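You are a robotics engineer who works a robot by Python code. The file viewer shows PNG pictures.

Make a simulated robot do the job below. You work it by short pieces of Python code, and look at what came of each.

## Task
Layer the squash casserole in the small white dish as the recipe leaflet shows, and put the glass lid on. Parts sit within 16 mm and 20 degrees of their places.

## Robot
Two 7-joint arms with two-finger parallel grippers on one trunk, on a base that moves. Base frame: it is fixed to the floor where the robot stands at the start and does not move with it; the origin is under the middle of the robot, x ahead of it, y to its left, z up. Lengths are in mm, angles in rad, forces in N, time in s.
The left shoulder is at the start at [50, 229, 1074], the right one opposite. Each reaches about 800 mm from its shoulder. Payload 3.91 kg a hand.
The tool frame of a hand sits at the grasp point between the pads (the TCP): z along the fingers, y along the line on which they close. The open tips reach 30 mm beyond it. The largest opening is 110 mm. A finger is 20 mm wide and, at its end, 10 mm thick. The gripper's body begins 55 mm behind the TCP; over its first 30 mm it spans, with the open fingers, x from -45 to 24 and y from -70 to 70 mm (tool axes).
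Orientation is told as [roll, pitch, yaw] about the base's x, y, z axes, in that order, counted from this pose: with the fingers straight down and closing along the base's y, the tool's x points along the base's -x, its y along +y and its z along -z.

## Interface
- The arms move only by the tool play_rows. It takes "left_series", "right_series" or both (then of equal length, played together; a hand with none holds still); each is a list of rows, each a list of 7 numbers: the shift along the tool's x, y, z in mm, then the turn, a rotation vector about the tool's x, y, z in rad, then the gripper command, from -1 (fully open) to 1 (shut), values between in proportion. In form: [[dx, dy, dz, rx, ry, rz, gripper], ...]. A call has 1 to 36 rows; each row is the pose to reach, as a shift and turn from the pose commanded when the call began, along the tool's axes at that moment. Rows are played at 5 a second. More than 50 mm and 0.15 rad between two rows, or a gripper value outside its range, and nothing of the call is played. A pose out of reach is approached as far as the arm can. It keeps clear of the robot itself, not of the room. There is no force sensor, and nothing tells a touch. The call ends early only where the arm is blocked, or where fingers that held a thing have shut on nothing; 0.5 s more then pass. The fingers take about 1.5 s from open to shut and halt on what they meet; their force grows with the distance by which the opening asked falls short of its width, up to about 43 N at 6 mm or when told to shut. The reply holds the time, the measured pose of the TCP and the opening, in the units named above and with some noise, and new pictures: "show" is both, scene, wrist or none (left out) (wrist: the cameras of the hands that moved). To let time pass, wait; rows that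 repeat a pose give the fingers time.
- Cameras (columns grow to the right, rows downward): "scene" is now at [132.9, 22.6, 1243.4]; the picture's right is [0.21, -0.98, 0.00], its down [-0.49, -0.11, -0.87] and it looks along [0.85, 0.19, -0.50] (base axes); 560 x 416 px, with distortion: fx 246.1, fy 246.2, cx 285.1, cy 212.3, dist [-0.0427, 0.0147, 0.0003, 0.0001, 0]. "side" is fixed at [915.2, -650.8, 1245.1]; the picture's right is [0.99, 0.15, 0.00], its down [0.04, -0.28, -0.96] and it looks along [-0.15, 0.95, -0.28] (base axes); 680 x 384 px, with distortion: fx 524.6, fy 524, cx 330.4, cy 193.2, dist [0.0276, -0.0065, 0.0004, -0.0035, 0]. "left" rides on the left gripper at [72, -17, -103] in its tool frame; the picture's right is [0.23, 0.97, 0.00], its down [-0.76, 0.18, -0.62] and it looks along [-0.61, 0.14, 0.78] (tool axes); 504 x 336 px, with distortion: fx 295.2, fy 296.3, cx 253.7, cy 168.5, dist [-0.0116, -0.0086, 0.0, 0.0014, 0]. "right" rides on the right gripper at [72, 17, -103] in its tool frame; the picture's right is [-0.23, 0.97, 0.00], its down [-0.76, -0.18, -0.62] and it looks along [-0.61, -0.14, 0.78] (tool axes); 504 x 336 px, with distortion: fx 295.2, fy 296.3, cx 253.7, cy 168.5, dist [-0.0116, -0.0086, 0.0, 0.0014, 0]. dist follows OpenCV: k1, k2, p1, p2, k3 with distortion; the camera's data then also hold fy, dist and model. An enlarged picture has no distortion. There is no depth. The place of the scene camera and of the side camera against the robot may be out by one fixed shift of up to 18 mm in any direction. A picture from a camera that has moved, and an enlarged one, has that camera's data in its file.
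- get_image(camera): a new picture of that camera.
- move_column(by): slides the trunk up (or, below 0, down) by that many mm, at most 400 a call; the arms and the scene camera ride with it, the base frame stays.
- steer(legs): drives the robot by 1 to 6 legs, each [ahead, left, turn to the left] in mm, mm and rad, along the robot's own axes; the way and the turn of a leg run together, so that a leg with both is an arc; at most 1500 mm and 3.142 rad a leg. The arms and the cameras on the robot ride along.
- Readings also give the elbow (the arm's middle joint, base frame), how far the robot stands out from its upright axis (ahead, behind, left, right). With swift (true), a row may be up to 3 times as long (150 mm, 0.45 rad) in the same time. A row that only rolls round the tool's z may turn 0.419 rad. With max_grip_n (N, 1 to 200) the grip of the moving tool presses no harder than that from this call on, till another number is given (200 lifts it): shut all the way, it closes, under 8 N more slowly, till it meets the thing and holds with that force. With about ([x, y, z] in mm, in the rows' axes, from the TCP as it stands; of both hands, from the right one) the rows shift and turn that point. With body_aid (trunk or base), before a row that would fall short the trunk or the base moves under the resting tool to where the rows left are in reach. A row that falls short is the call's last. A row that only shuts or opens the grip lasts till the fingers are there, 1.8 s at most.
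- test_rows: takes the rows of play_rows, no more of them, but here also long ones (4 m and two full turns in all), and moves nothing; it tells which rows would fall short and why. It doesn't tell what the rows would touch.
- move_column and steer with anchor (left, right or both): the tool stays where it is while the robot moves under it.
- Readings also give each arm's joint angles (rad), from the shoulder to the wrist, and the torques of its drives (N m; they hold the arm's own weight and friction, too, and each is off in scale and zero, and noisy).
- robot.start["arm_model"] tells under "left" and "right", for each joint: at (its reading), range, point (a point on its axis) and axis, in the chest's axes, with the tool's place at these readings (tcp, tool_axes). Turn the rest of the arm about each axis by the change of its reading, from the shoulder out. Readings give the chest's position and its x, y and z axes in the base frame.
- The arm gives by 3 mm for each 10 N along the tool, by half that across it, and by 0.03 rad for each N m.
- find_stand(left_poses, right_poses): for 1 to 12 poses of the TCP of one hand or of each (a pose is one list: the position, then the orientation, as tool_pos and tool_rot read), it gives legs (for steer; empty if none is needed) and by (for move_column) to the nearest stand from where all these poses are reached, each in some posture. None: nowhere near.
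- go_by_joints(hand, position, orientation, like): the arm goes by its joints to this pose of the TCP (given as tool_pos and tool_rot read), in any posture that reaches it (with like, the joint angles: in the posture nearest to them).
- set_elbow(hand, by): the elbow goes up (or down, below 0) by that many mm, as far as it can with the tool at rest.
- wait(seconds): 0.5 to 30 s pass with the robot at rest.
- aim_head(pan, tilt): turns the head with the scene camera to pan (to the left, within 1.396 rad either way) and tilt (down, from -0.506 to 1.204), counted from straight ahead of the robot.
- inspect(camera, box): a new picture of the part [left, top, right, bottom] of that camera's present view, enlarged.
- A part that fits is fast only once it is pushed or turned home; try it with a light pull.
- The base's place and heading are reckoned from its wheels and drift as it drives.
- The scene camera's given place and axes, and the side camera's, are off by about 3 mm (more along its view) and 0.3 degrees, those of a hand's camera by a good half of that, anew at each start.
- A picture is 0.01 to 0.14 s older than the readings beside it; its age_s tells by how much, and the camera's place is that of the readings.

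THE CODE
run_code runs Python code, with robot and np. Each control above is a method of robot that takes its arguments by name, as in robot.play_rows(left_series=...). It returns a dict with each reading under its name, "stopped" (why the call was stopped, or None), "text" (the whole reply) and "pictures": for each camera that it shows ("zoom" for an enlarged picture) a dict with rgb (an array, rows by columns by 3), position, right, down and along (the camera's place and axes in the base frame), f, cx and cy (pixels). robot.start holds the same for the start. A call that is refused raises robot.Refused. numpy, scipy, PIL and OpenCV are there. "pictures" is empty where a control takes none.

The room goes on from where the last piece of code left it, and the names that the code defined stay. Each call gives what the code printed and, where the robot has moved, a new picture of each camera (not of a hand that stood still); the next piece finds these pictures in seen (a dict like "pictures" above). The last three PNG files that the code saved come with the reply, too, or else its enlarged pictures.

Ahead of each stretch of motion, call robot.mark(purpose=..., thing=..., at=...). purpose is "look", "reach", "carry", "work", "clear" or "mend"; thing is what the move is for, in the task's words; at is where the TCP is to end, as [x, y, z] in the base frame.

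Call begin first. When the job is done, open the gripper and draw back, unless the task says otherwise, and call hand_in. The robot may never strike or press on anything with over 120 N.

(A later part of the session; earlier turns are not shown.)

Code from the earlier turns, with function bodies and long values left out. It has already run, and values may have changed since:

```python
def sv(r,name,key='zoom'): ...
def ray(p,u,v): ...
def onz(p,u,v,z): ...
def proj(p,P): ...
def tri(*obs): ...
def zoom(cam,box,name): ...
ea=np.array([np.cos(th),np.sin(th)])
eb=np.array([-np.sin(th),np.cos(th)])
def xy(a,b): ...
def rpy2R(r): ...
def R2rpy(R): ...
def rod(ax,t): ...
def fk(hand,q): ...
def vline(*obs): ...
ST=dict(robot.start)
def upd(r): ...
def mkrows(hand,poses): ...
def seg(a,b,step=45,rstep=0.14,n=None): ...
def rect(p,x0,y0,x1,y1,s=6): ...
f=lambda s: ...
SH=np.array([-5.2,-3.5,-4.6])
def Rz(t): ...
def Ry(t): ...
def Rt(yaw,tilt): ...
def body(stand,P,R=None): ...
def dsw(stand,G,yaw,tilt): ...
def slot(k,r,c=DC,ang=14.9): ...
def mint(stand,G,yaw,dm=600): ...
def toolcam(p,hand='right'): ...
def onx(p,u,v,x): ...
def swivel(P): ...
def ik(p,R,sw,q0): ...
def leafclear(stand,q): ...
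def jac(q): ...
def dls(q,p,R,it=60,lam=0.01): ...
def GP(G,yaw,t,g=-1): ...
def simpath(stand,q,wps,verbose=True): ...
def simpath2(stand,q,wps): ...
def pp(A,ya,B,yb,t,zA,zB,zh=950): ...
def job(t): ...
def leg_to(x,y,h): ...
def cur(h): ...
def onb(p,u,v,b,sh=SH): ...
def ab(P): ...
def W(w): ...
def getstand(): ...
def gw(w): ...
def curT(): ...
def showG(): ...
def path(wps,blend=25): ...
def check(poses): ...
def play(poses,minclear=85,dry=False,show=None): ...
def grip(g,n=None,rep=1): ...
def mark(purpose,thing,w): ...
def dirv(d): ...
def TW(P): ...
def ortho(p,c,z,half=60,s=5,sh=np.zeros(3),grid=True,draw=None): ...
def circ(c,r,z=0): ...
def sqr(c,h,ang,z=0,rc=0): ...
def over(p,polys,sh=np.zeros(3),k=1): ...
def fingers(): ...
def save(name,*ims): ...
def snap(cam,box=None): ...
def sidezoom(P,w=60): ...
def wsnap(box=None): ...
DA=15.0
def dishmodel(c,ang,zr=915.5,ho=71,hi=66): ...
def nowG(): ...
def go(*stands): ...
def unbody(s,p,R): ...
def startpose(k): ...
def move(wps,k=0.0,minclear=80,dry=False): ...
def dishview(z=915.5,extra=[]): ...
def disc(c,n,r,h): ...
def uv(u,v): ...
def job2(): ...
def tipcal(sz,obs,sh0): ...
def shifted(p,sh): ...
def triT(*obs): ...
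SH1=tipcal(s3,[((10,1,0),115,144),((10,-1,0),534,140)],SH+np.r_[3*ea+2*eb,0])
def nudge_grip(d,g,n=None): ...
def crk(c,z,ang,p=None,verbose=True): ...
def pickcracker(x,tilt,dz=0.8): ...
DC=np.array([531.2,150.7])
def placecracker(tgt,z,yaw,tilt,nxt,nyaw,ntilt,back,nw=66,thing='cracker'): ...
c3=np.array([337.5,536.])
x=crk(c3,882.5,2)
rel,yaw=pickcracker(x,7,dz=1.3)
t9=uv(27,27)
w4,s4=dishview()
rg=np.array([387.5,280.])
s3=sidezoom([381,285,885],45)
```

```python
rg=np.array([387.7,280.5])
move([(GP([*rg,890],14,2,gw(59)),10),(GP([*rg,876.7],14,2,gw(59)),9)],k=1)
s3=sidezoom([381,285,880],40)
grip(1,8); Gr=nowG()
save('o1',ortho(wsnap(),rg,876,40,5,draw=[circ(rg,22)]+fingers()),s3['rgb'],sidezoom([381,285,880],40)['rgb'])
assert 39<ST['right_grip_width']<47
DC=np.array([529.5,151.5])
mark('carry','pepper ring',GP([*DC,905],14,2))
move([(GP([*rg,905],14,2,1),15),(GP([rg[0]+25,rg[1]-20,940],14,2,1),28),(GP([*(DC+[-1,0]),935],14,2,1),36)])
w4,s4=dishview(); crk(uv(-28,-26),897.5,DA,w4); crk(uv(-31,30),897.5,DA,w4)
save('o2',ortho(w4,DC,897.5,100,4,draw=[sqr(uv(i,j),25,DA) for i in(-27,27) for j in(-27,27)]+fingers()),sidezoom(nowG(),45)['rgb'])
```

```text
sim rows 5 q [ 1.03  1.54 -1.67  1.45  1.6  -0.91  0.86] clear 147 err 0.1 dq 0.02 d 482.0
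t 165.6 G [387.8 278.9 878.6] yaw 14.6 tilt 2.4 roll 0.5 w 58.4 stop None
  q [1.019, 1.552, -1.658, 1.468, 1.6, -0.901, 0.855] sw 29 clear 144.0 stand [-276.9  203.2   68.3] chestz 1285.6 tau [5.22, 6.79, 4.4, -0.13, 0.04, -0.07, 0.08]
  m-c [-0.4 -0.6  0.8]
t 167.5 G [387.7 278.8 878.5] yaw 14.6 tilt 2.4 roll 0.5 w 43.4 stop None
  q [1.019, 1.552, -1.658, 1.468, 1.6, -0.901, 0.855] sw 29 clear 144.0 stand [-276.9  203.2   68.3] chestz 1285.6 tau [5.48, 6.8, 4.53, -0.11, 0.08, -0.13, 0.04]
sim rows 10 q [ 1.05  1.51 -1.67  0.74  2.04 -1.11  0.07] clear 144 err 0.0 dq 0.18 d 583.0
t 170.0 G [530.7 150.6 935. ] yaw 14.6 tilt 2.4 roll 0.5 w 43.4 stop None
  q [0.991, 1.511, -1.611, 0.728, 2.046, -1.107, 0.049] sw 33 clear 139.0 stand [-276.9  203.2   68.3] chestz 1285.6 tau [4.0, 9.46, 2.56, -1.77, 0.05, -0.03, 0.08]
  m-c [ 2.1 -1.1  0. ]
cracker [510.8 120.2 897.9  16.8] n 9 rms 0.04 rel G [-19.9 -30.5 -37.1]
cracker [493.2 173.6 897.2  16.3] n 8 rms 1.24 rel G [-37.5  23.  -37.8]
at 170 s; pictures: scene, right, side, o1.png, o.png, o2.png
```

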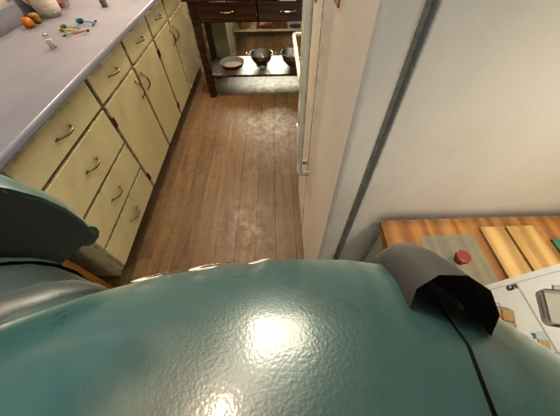

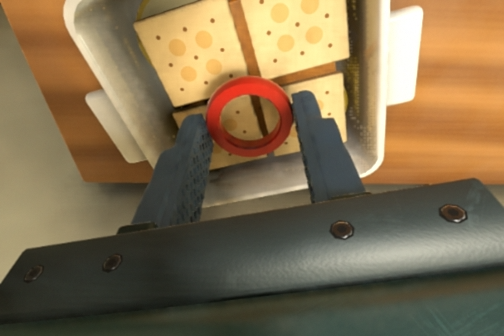

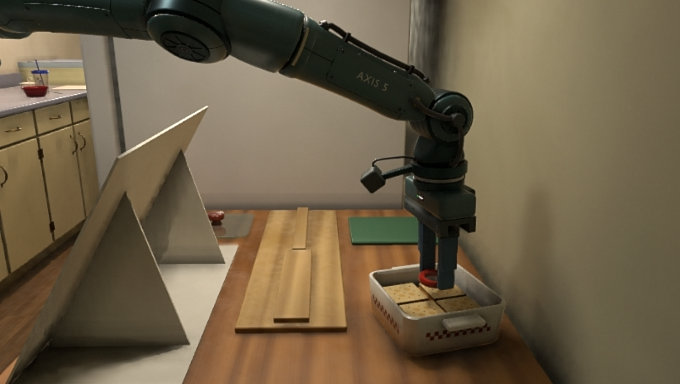

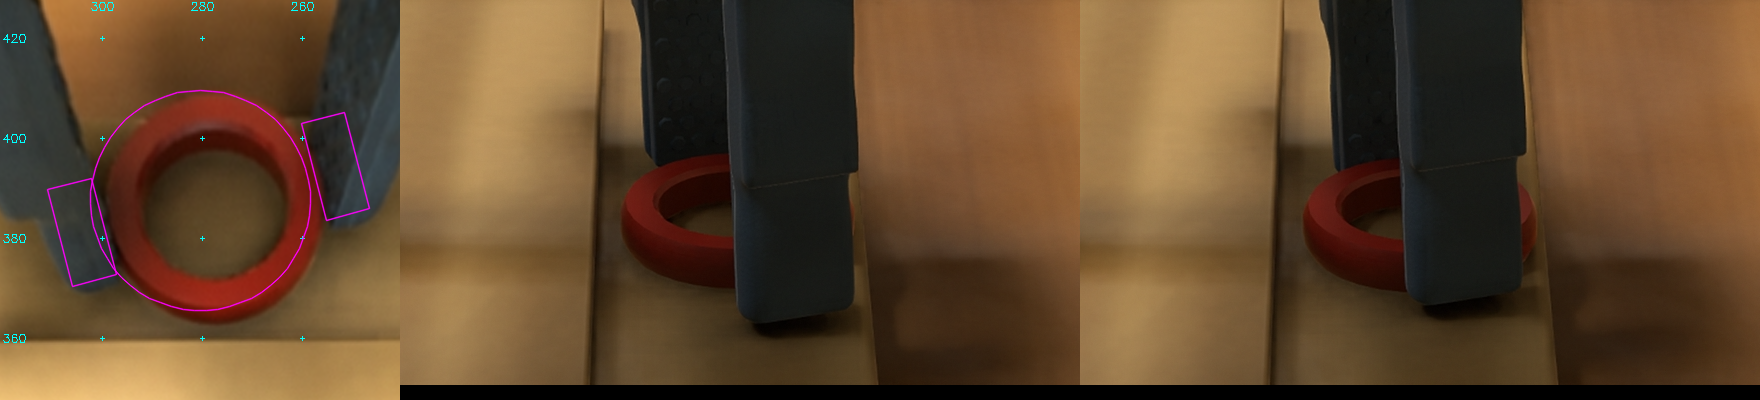

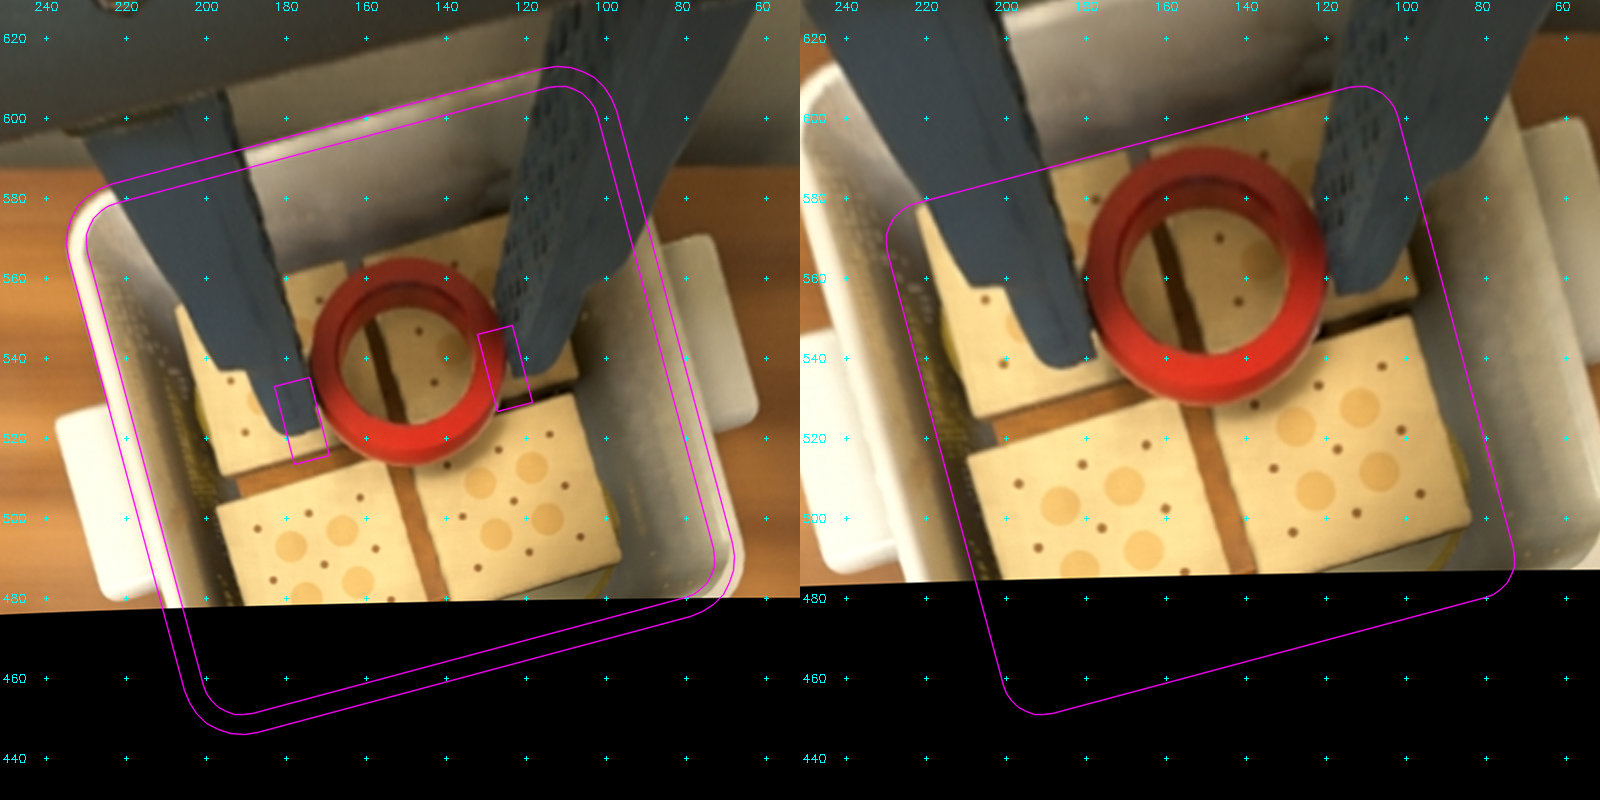

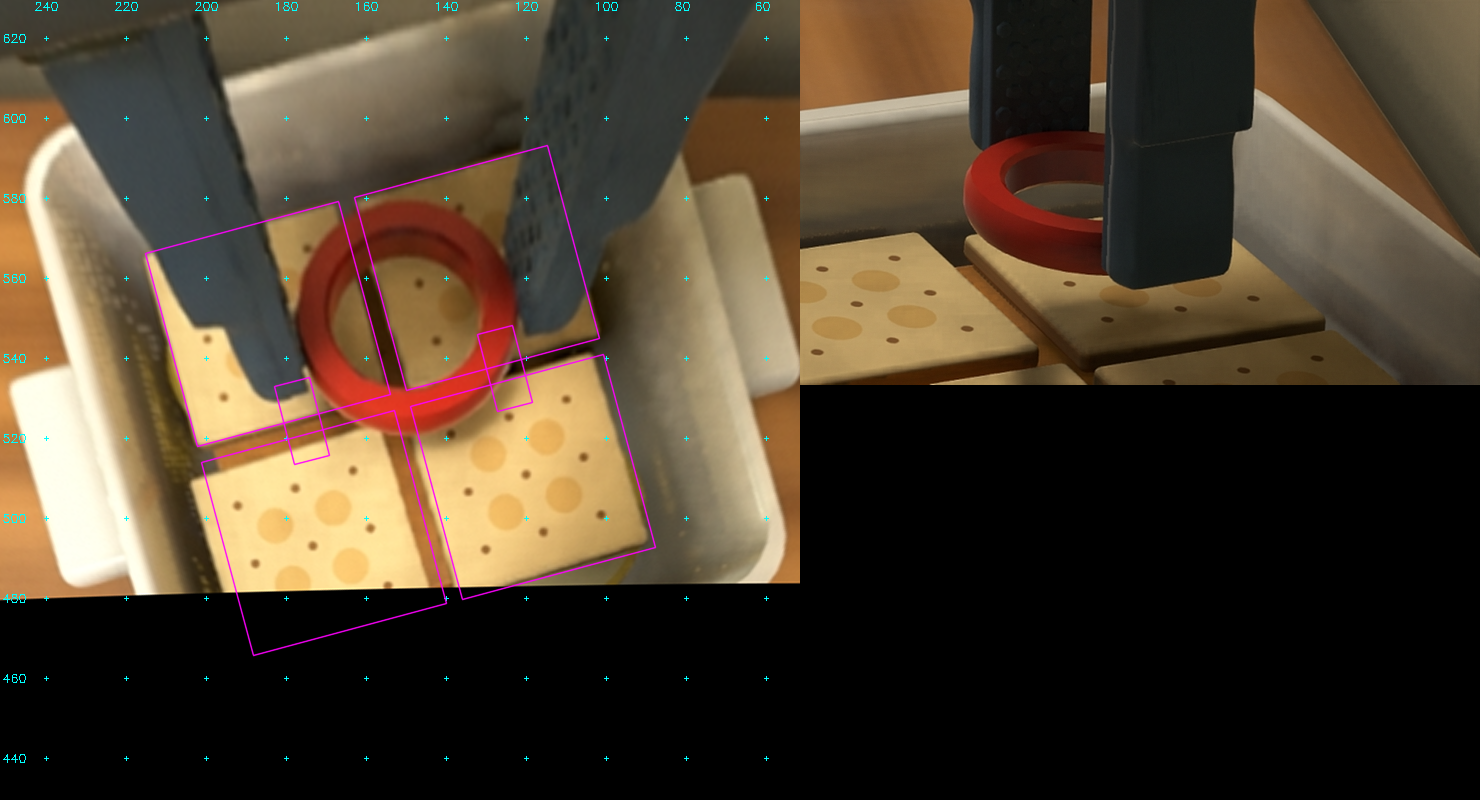

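```python
t10=np.array([530.6,152.3])
move([(GP([*t10,917],14,2,1),12),(GP([*t10,906.5],14,2,1),8)],k=1)
wq=wsnap()
mark('clear','pepper ring',GP([500,160,975],10,12))
grip(gw(52))
move([(GP([*t10,930],14,2,gw(52)),16),(GP([512,152,985],10,8,gw(54)),28)],k=1)
w4,s4=dishview()
save('o2',ortho(w4,DC,905,100,4,draw=[circ(DC,22)]),sidezoom([522,158,900],70)['rgb'])
def leafdist(stand,q):
    a,b,h=stand; t,R,P,_=fk('right',q); P=np.vstack([P,t])@Rz(np.radians(h)).T+[a,b,1284]
    Lf=np.array([[27+149*s,bb,862+264*s] for s in np.linspace(0,1,20) for bb in np.linspace(22,442,30)])
    out=[]
    for i,j in((1,3),(3,5),(5,7)):
        S=P[i]+(P[j]-P[i])*np.linspace(0,1,20)[:,None]; out.append(int(np.linalg.norm(S[:,None]-Lf,axis=2).min()))
    return out
LID=np.array([158.,539.]); s0=getstand(); q0=np.array(ST['right_joint angles'])
for (da,db) in [(0,0),(0,100),(0,190),(-80,200),(-150,250)]:
  for tl in (15,25):
    s=(s0[0]+da,s0[1]+db,s0[2]); st=curT(); st=(st[0]+[da,db,0],st[1],0)
    w=[st,GP([340,560,1000],5,12),GP([170,555,990],3,tl),GP([*LID,925],3,tl),GP([*LID,885],3,tl)]
    q=q0; ds=[]; me=0
    for a_,b_ in zip(w[:-1],w[1:]):
        m=np.array([999]*3)
        for p,R,g in seg(a_,b_,step=25):
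            q,e=dls(q,*body(s,p,R),it=20); m=np.minimum(m,leafdist(s,q)); me=max(me,e)
        ds.append(m.tolist())
    print(da,db,tl,ds,round(me,1),q.round(2))
```

```text
sim rows 5 q [ 0.92  1.43 -1.64  0.63  2.14 -1.07  0.01] clear 130 err 0.0 dq 0.03 d 593.0
t 171.2 G [530.9 153.1 906.8] yaw 14.5 tilt 2.5 roll 0.5 w 43.4 stop None
  q [0.915, 1.44, -1.63, 0.639, 2.142, -1.058, -0.002] sw 38 clear 127.0 stand [-276.9  203.1   68.3] chestz 1285.6 tau [4.54, 9.79, 2.34, -2.41, 0.04, -0.17, 0.05]
  m-c [ 2.3 -0.4  0.3]
t 171.8 G [531.2 152.4 906.8] yaw 14.5 tilt 2.5 roll 0.4 w 52.3 stop None
  q [0.915, 1.443, -1.63, 0.648, 2.138, -1.056, 0.003] sw 38 clear 128.0 stand [-276.9  203.2   68.3] chestz 1285.6 tau [4.63, 9.57, 2.42, -2.59, 0.14, -0.17, 0.0]
sim rows 5 q [ 1.06  1.75 -1.53  1.13  1.81 -1.06  0.37] clear 133 err 0.0 dq 0.18 d 536.0
t 173.3 G [510.8 149.3 988.4] yaw 10.5 tilt 8.6 roll 0.6 w 52.3 stop None
  q [1.115, 1.766, -1.576, 1.159, 1.796, -1.054, 0.372] sw 25 clear 169.0 stand [-276.9  203.3   68.3] chestz 1285.6 tau [2.17, 6.4, 4.92, -1.39, 0.12, -0.1, 0.0]
  m-c [ 1.2 -4.4  3.7]
0 0 15 [[118, 128, 169], [104, 81, 111], [81, 37, 95], [66, 14, 95]] 0.0 [ 1.08  0.81 -1.51  1.65  0.97 -1.43  2.07]
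0 0 25 [[118, 128, 169], [100, 77, 111], [75, 39, 94], [58, 18, 94]] 0.0 [ 1.09  0.75 -1.57  1.68  0.8  -1.53  2.19]
0 100 15 [[131, 146, 174], [116, 85, 111], [99, 39, 95], [86, 16, 95]] 0.0 [ 0.98  1.08 -1.52  2.    0.88 -1.41  2.18]
0 100 25 [[131, 146, 174], [108, 77, 111], [88, 36, 94], [74, 15, 94]] 0.0 [ 0.97  1.01 -1.58  2.03  0.7  -1.55  2.3 ]
0 190 15 [[152, 150, 177], [138, 95, 111], [124, 50, 95], [111, 23, 95]] 0.0 [ 0.87  1.33 -1.58  2.24  0.76 -1.32  2.25]
0 190 25 [[152, 150, 177], [126, 86, 111], [108, 46, 94], [94, 21, 94]] 0.0 [ 0.84  1.24 -1.62  2.27  0.56 -1.5   2.39]
-80 200 15 [[145, 129, 170], [148, 103, 111], [141, 72, 95], [126, 53, 95]] 0.0 [ 0.93  1.46 -1.59  2.08  0.87 -1.14  2.  ]
-80 200 25 [[145, 129, 170], [145, 99, 111], [130, 82, 94], [113, 64, 94]] 0.0 [ 0.89  1.41 -1.62  2.14  0.63 -1.27  2.19]
-150 250 15 [[164, 118, 152], [171, 110, 111], [191, 96, 95], [175, 81, 95]] 0.0 [ 0.96  1.63 -1.66  1.96  0.97 -0.94  1.76]
-150 250 25 [[164, 118, 152], [171, 107, 111], [187, 112, 94], [169, 96, 94]] 0.0 [ 0.93  1.6  -1.7   2.04  0.66 -1.02  2.02]
at 173 s; pictures: scene, right, side, o.png, o2.png
```

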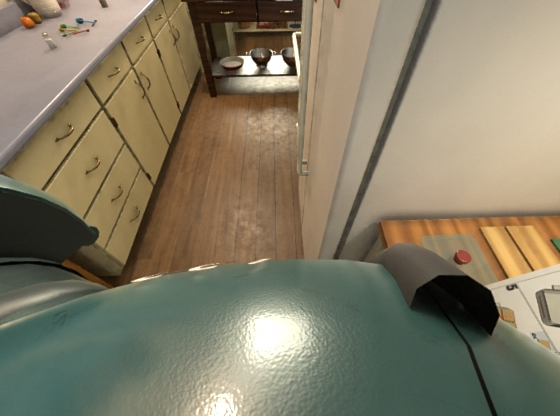

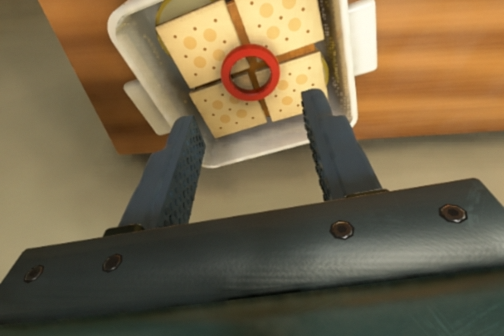

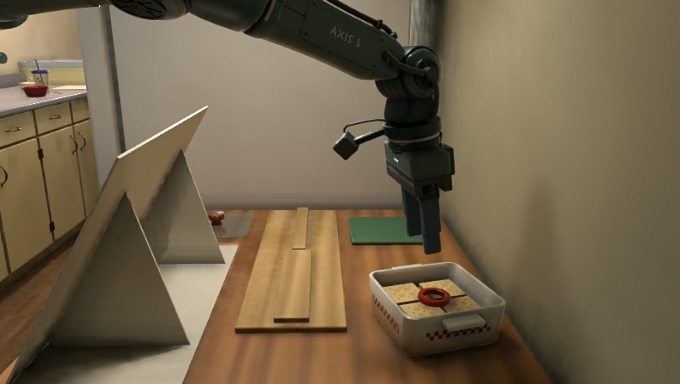

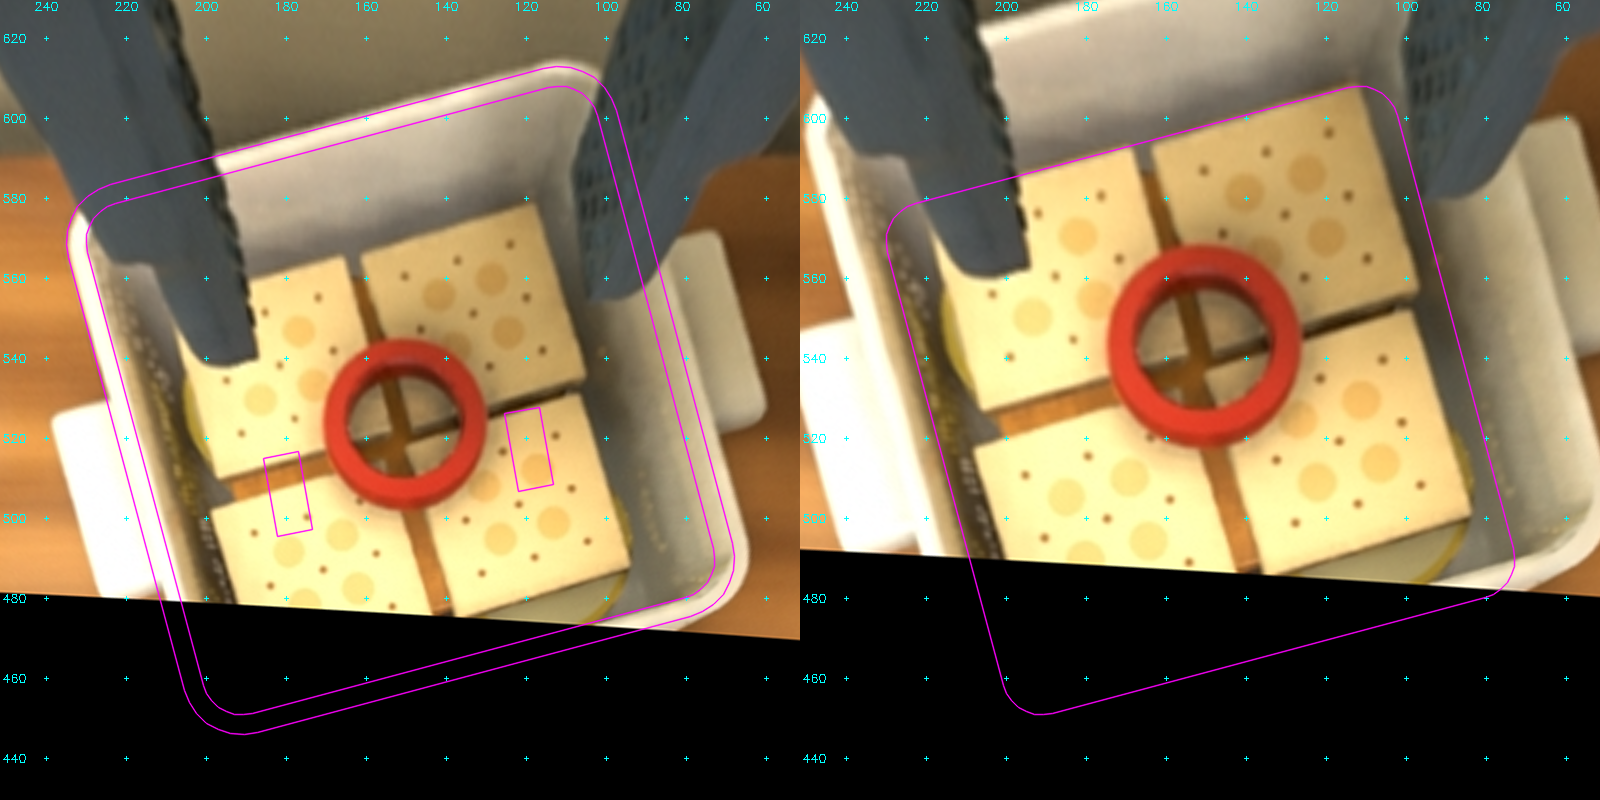

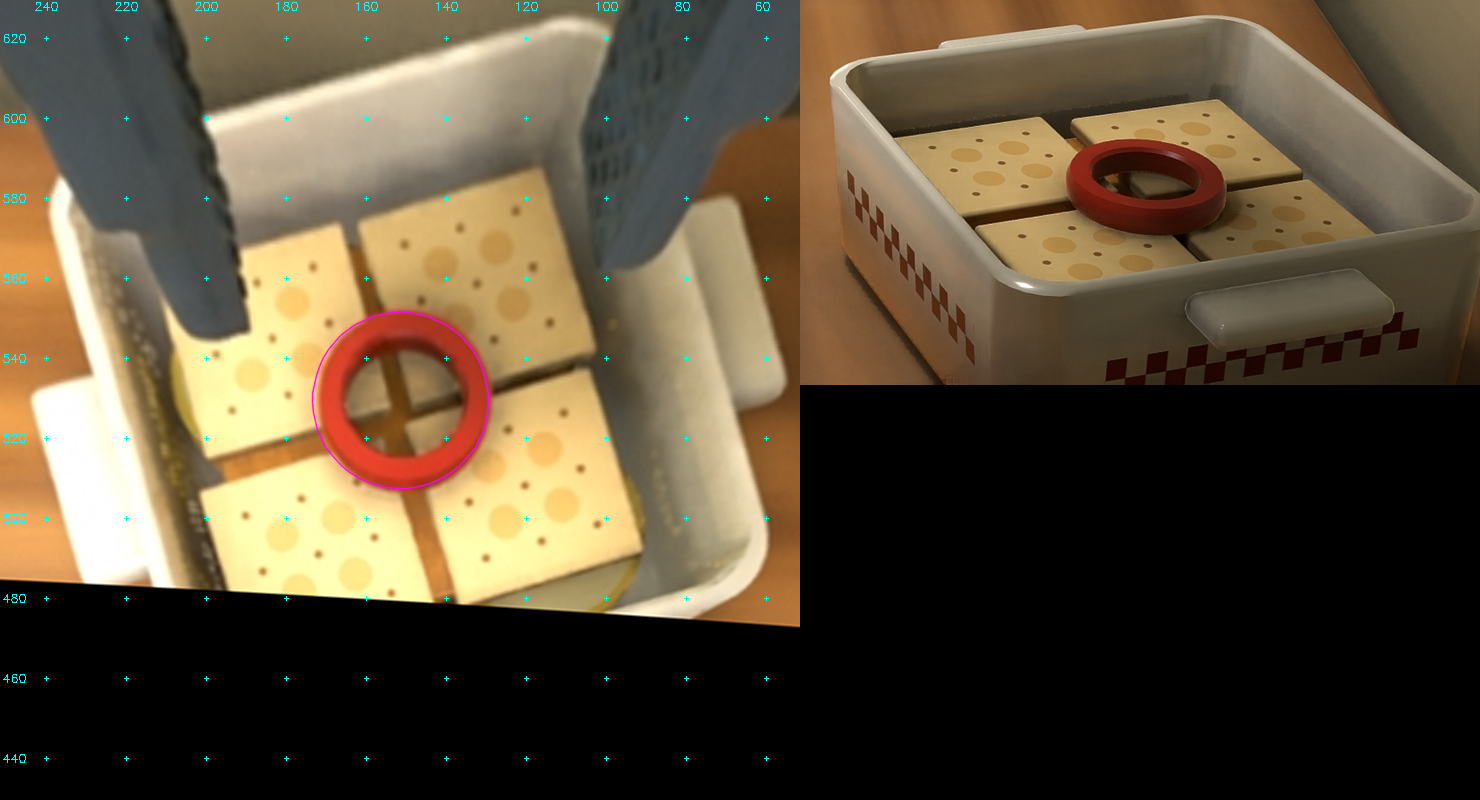

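```python
LFP=np.array([[27+149*s,bb,862+264*s] for s in np.linspace(0,1,30) for bb in np.linspace(22,444,45)])
def handclear(p,R):
    box=np.array([[x,y,z] for x in(-45,24) for y in(-70,0,70) for z in(-45,-85,-125)])@R.T+p
    cam=p+R@np.array([85,20,-118.])
    return int(np.linalg.norm(box[:,None]-LFP,axis=2).min()),int(np.linalg.norm(LFP-cam,axis=1).min()-28)
s1=np.array([-475,505,75.]); pb,Rb=body(s0,*curT()[:2])
for f in np.linspace(0,1,6):
    s=tuple(np.array(s0)+f*(s1-np.array(s0))); p,R=unbody(s,pb,Rb); print(np.round(s),p.round(),leafdist(s,q0),handclear(p,R))
for tl in (12,18):
    w=[(p,R,0),GP([210,548,965],5,tl),GP([*(LID-[8,0]),925],3,tl),GP([*LID,885],3,tl)]; q=q0
    for a_,b_ in zip(w[:-1],w[1:]):
        m=np.array([999]*5)
        for p_,R_,g in seg(a_,b_,step=20):
            q,e=dls(q,*body(s,p_,R_),it=20); m=np.minimum(m,leafdist(s,q)+list(handclear(p_,R_)))
        print(tl,m,q.round(2),round(e,1))
```

```text
[-277.  203.   68.] [ 507.  148. 1012.] [172, 181, 310] (277, 200)
[-317.  264.   70.] [ 469.  227. 1012.] [174, 168, 272] (237, 161)
[-356.  324.   71.] [ 430.  306. 1012.] [176, 153, 233] (197, 122)
[-396.  384.   72.] [ 390.  385. 1012.] [184, 139, 194] (156, 83)
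[-435.  445.   74.] [ 351.  464. 1012.] [198, 124, 156] (134, 44)
[-475.  505.   75.] [ 310.  542. 1012.] [217, 116, 149] (116, 64)
12 [227 105 103  29  64] [ 1.01  1.97 -1.6   1.74  1.48 -0.89  1.09] 0.0
12 [264 105  95  24  99] [ 0.97  1.98 -1.72  1.94  1.26 -0.77  1.41] 0.0
12 [242  94  95  23  94] [ 0.95  1.87 -1.81  1.83  1.22 -0.67  1.45] 0.0
18 [229 103  99  26  64] [ 0.99  1.99 -1.62  1.83  1.3  -0.82  1.26] 0.0
18 [267 110  95  24 100] [ 0.97  1.98 -1.76  2.01  1.02 -0.76  1.61] 0.0
18 [242 104  94  22  95] [ 0.97  1.88 -1.86  1.9   0.95 -0.68  1.7 ] 0.0
at 173 s; pictures: none, as the robot has not moved
```

```python
mark('reach','glass lid',GP([*LID,885],3,14))
r=go((-475,507,75))
print(handclear(*curT()[:2]),leafdist(getstand(),ST['right_joint angles']))
```

```text
[[2.2598e+02 2.8387e+02 1.2000e-01]]
t 176.4 G [313.7 549.1 986.4] yaw 17.2 tilt 8.5 roll 0.6 w 52.3 stop None
  q [1.115, 1.765, -1.574, 1.154, 1.798, -1.056, 0.368] sw 25 clear 118.0 stand [-474.9  509.9   74.9] chestz 1285.7 tau [2.84, 7.04, 4.53, -1.16, 0.16, 0.02, 0.0]
(117, 69) [217, 118, 152]
at 176 s; pictures: scene, right, left, side
```

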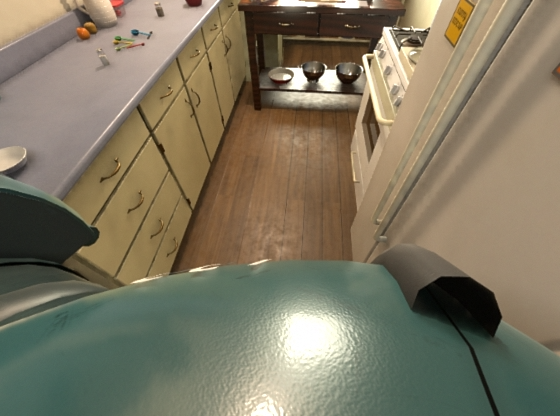

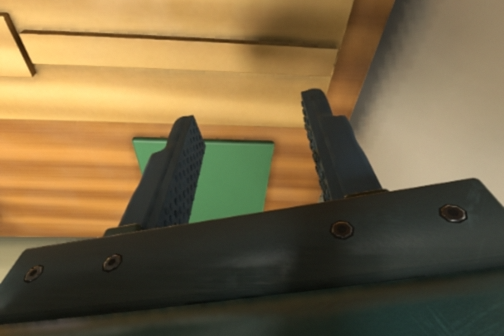

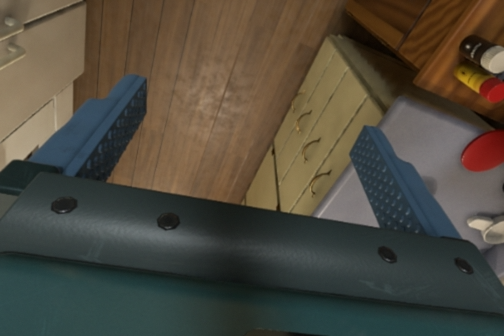

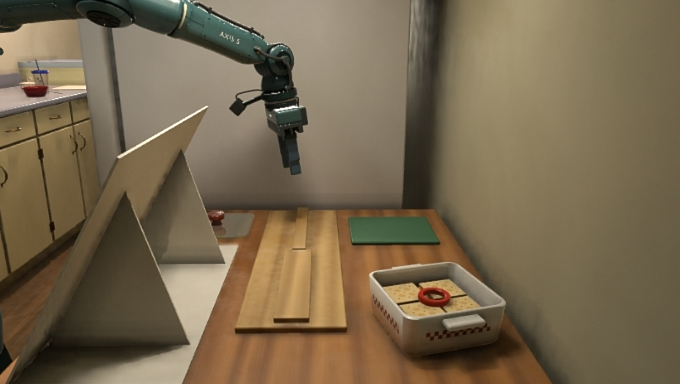

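```python
w7=wsnap(); m1=ab(onz(w7,133,140,867)); m2=ab(onz(w7,275,145,867)); print(m1,m2)
dr=(m1+m2)/2-np.array([427.9,524.0]); print('drift vs W2 frame',dr)
LID=np.array([152.5,535.])+[-1.5,10]+dr; print(LID)
assert np.abs(dr).max()<20
LFP[:,1]+=(437+10+dr[1]+3)-444; LFP[:,0]+=(171-1.5+dr[0])-176
move([(GP([215,LID[1]+10,970],6,13,gw(52)),28),(GP([LID[0]-14,LID[1]+2,935],3,14,gw(52)),24)])
print(handclear(*curT()[:2]),leafdist(getstand(),ST['right_joint angles']))
w8=wsnap(); s3=sidezoom([151,545,900],50)
save('o',ortho(w8,LID,870,100,4,draw=[sqr(LID,73,3,0,14)]),ortho(w8,LID,895,50,6,draw=[circ(LID,16.5)]+fingers()))
save('o1',over(s3,fingers(),SH+np.r_[(dr[0]-1.5)*ea+(dr[1]+10)*eb,-1]))
```

```text
[431.  439.1] [432.8 587.2]
drift vs W2 frame [  4.   -10.85]
[155.   534.15]
sim rows 9 q [ 0.97  2.02 -1.74  2.01  1.17 -0.77  1.49] clear 108 err 0.0 dq 0.18 d 361.0
t 178.6 G [144.4 533.2 940.8] yaw 3.8 tilt 14.4 roll 0.8 w 52.3 stop None
  q [0.977, 2.046, -1.74, 2.016, 1.173, -0.752, 1.454] sw 37 clear 119.0 stand [-473.7  511.4   74.9] chestz 1284.8 tau [-0.55, 6.28, 4.02, 0.25, 0.01, -0.09, 0.01]
  m-c [ 2.  -4.9  5.7]
(21, 113) [280, 120, 90]
at 179 s; pictures: scene, right, side, o.png, o1.png
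```

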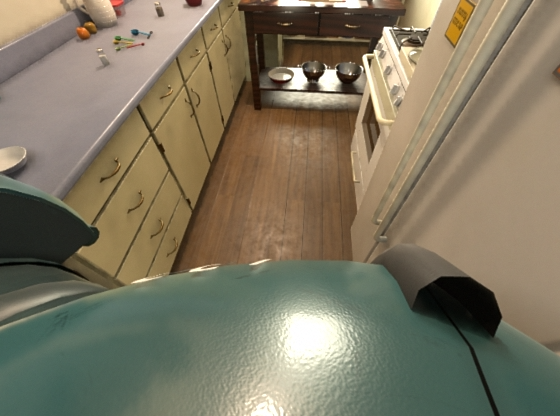

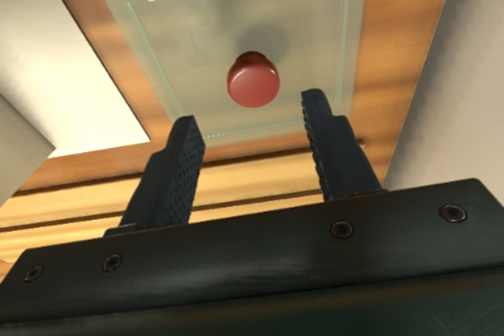

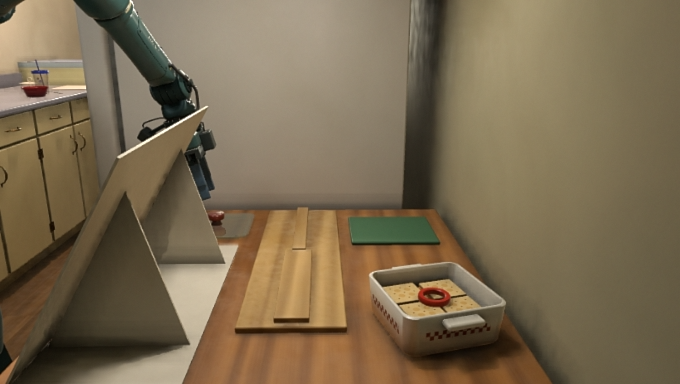

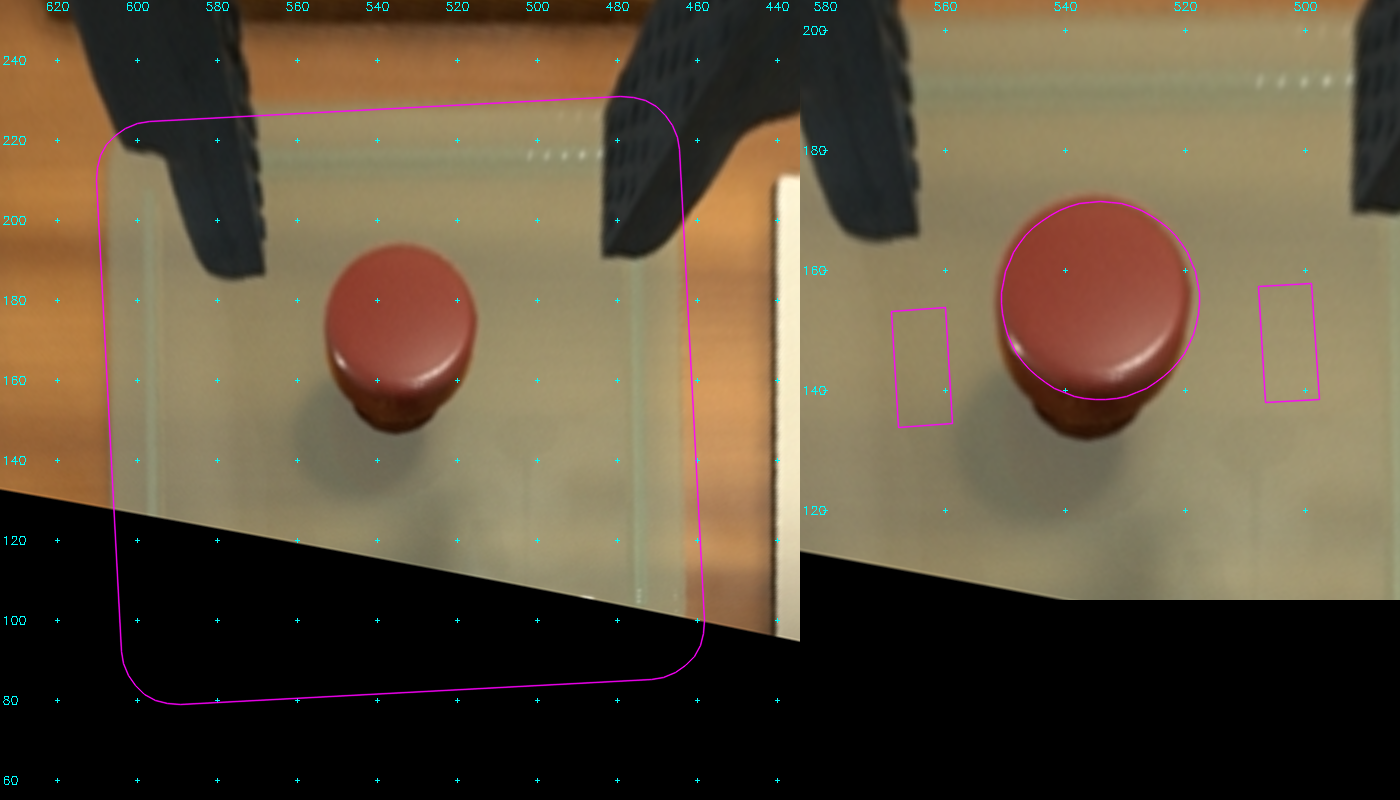

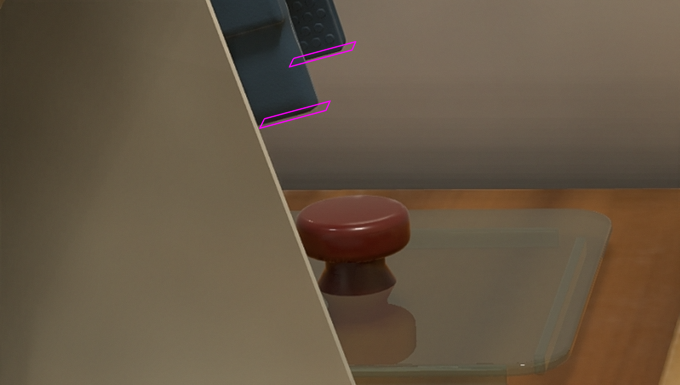

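```python
gl=np.array([156.8,535.4])
move([(GP([gl[0]-4,gl[1],910],0,14,gw(52)),14),(GP([*gl,888],0,14,gw(52)),12)],k=1)
print(handclear(*curT()[:2]),leafdist(getstand(),ST['right_joint angles']))
w8=wsnap(); s3=sidezoom([151,545,890],50)
save('o',ortho(w8,gl,870,100,4,draw=[sqr(gl,71.5,0.5,0,14)]),ortho(w8,gl,895,50,6,draw=[circ(gl,16.5)]+fingers()))
save('o1',s3['rgb'])
```

```text
sim rows 6 q [ 0.98  1.89 -1.85  1.87  1.11 -0.67  1.59] clear 105 err 0.0 dq 0.04 d 395.0
t 180.1 G [155.6 538.8 884.5] yaw 0.7 tilt 14.3 roll 0.7 w 52.3 stop None
  q [0.963, 1.881, -1.855, 1.864, 1.093, -0.649, 1.6] sw 43 clear 102.0 stand [-473.6  511.4   74.9] chestz 1284.8 tau [0.66, 7.12, 3.47, 0.36, -0.15, -0.13, 0.1]
  m-c [ 0.7 -1.9  2.2]
(30, 101) [242, 98, 94]
at 180 s; pictures: scene, right, side, o.png, o1.png
```

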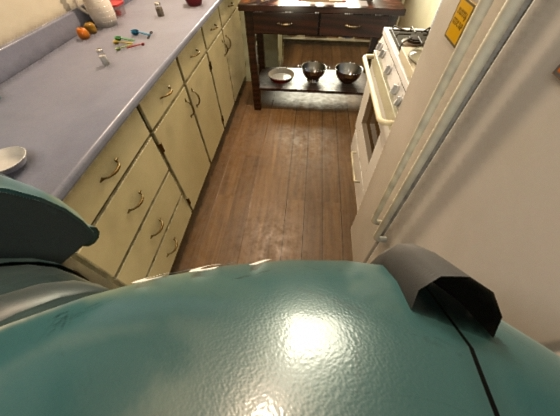

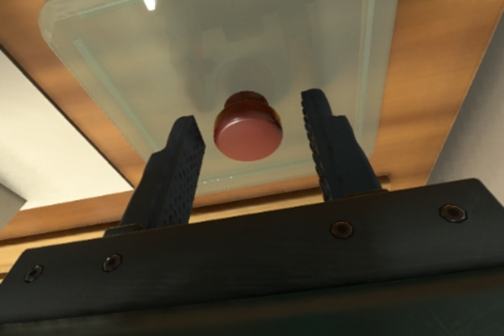

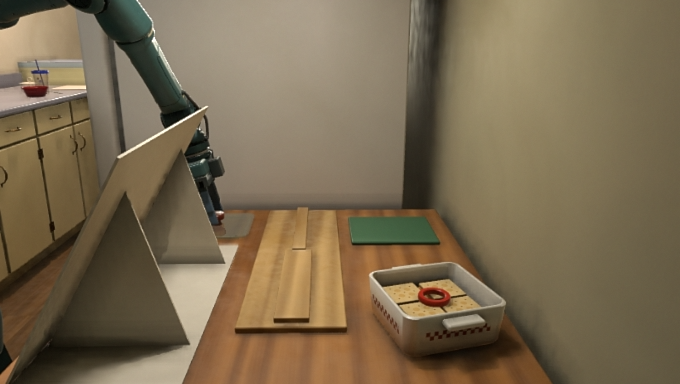

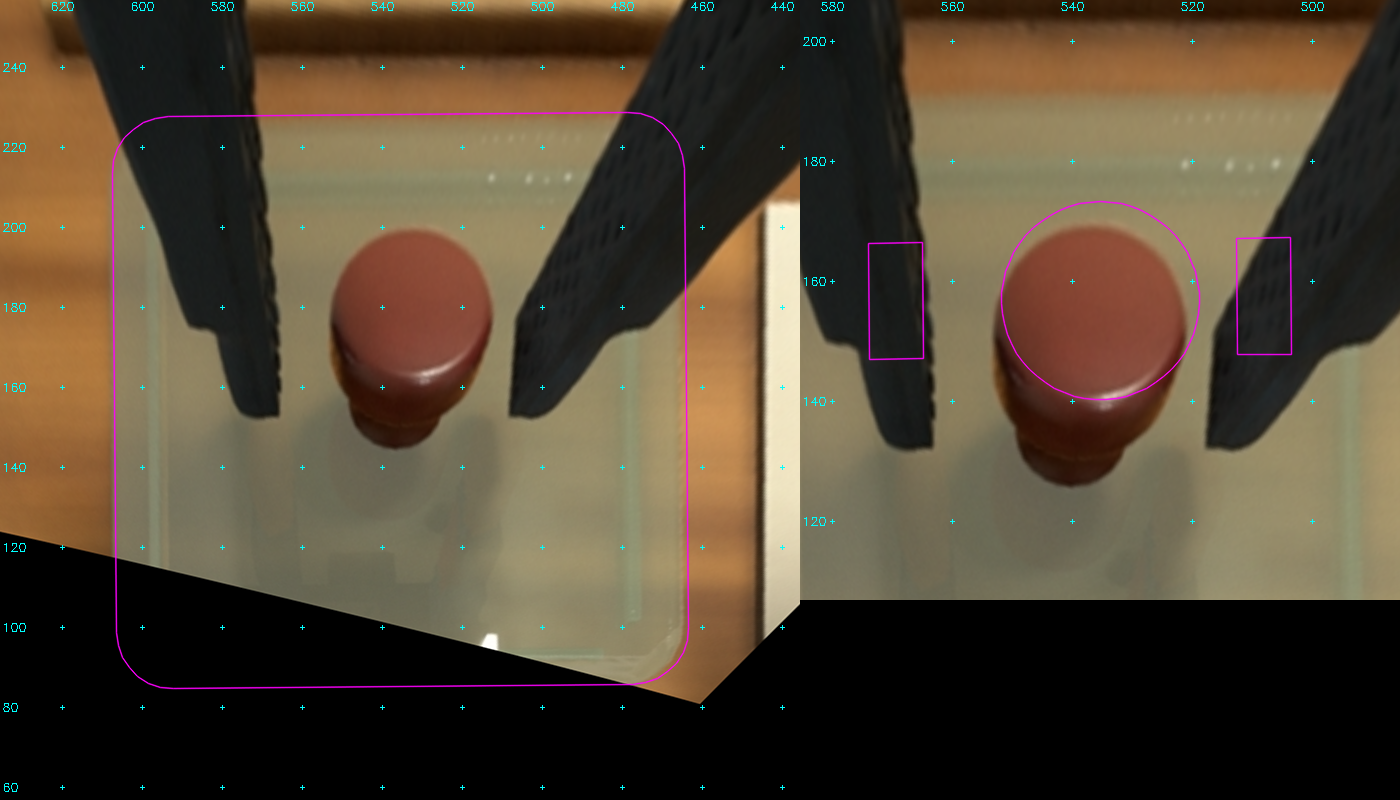

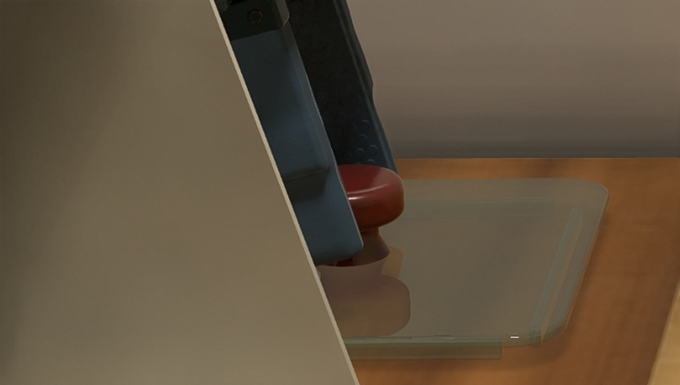

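```python
nudge_grip([0,-1.7,0],1,30); Gl=nowG(); WL0=wsnap(); TL0=curT()
assert 27<ST['right_grip_width']<36
mark('carry','glass lid',GP([*DC,938],15,14))
sN=(-277,203,68.3); pt,Rt_,_=GP([DC[0]-4,DC[1],975],15,14); pe,Re=unbody(getstand(),*body(sN,pt,Rt_)); print(pe)
move([(GP([Gl[0],Gl[1]+2,905],0,14,1),10),(GP([Gl[0]+25,Gl[1]+12,950],2,14,1),22),((pe,Re,1),26)],k=0.5)
print(handclear(*curT()[:2]),leafdist(getstand(),ST['right_joint angles']))
save('o',WL0['rgb'],wsnap()['rgb'],sidezoom(nowG(),70)['rgb'])
```

```text
t 181.4 G [155.9 536.7 884.8] yaw 0.2 tilt 14.3 roll 0.6 w 32.7 stop None
  q [0.962, 1.885, -1.859, 1.864, 1.093, -0.646, 1.609] sw 44 clear 101.0 stand [-474.   511.3   74.9] chestz 1284.9 tau [0.34, 7.02, 3.05, 0.77, -0.03, -0.14, 0.1]
[323.70633736 550.16247914 998.28709743]
sim rows 12 q [ 1.1   1.76 -1.62  1.16  1.8  -0.91  0.3 ] clear 100 err 0.0 dq 0.17 d 532.0
t 184.4 G [329.1 551.1 977.5] yaw 21.8 tilt 14.4 roll 0.7 w 32.7 stop None
  q [1.096, 1.775, -1.621, 1.166, 1.819, -0.894, 0.281] sw 28 clear 109.0 stand [-473.4  511.3   74.9] chestz 1284.8 tau [2.34, 8.14, 5.17, -1.33, -0.06, 0.28, 0.1]
  m-c [ 0.1 -2.6  3.7]
(128, 71) [218, 108, 146]
at 184 s; pictures: scene, right, side, o.png
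```

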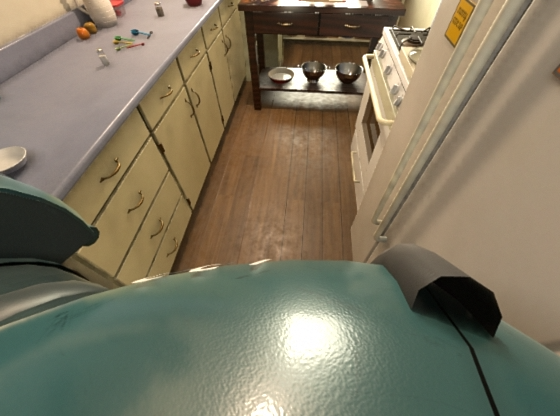

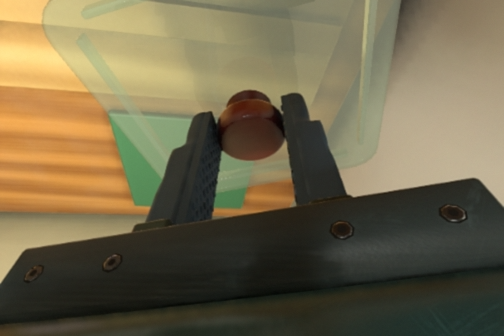

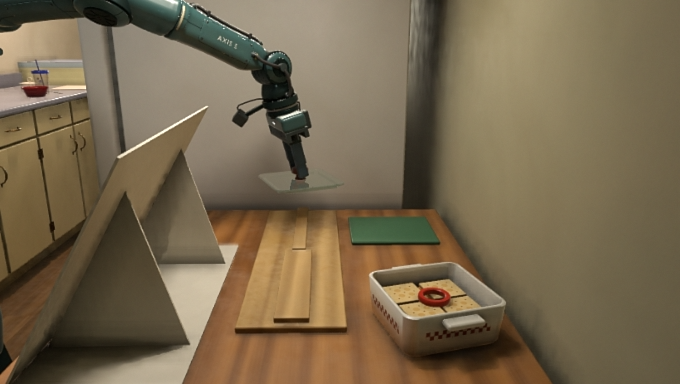

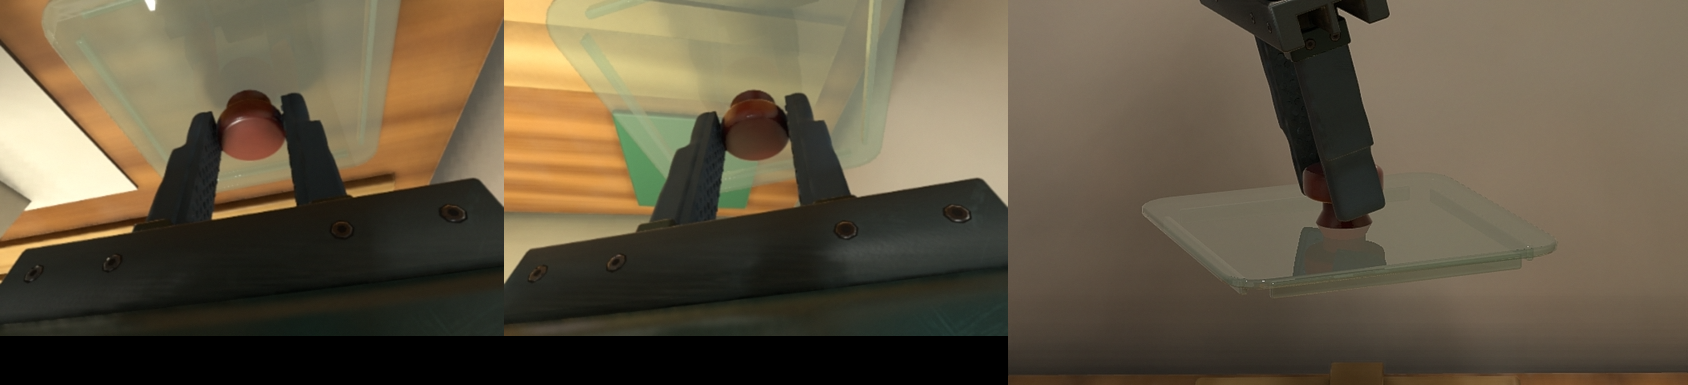

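```python
r=go((-281,203,68.3))
def lidmodel():
    p,R,g=curT(); p0,R0_,_=TL0; c=np.array([155.8,536.7])
    polys=[sqr(c,71,0.3,866,14),sqr(c,62.3,0.3,858.5,1)]
    return [(P-p0)@R0_@R.T+p for P in polys]
w4=wsnap(); s4=sidezoom([522,158,935],95); lm=lidmodel()
save('o',ortho(w4,DC,916,100,4,draw=dishmodel(DC,DA)),ortho(w4,DC,lm[0][:,2].mean(),100,4,draw=lm[:1]))
save('o1',over(w4,lm,k=2),s4['rgb'])
print(lm[0].mean(0))
```

```text
[[-2.3196e+02 -2.8005e+02 -1.2000e-01]]
t 187.6 G [512.8 137.  978.6] yaw 14.2 tilt 14.6 roll 0.7 w 32.7 stop None
  q [1.096, 1.777, -1.621, 1.168, 1.819, -0.894, 0.283] sw 28 clear 172.0 stand [-290.1  201.4   67.3] chestz 1285.2 tau [2.32, 7.56, 5.25, -1.41, -0.03, 0.22, 0.06]
[512.78074812 137.04580751 959.73018402]
at 188 s; pictures: scene, right, left, side, o.png, o1.png
```

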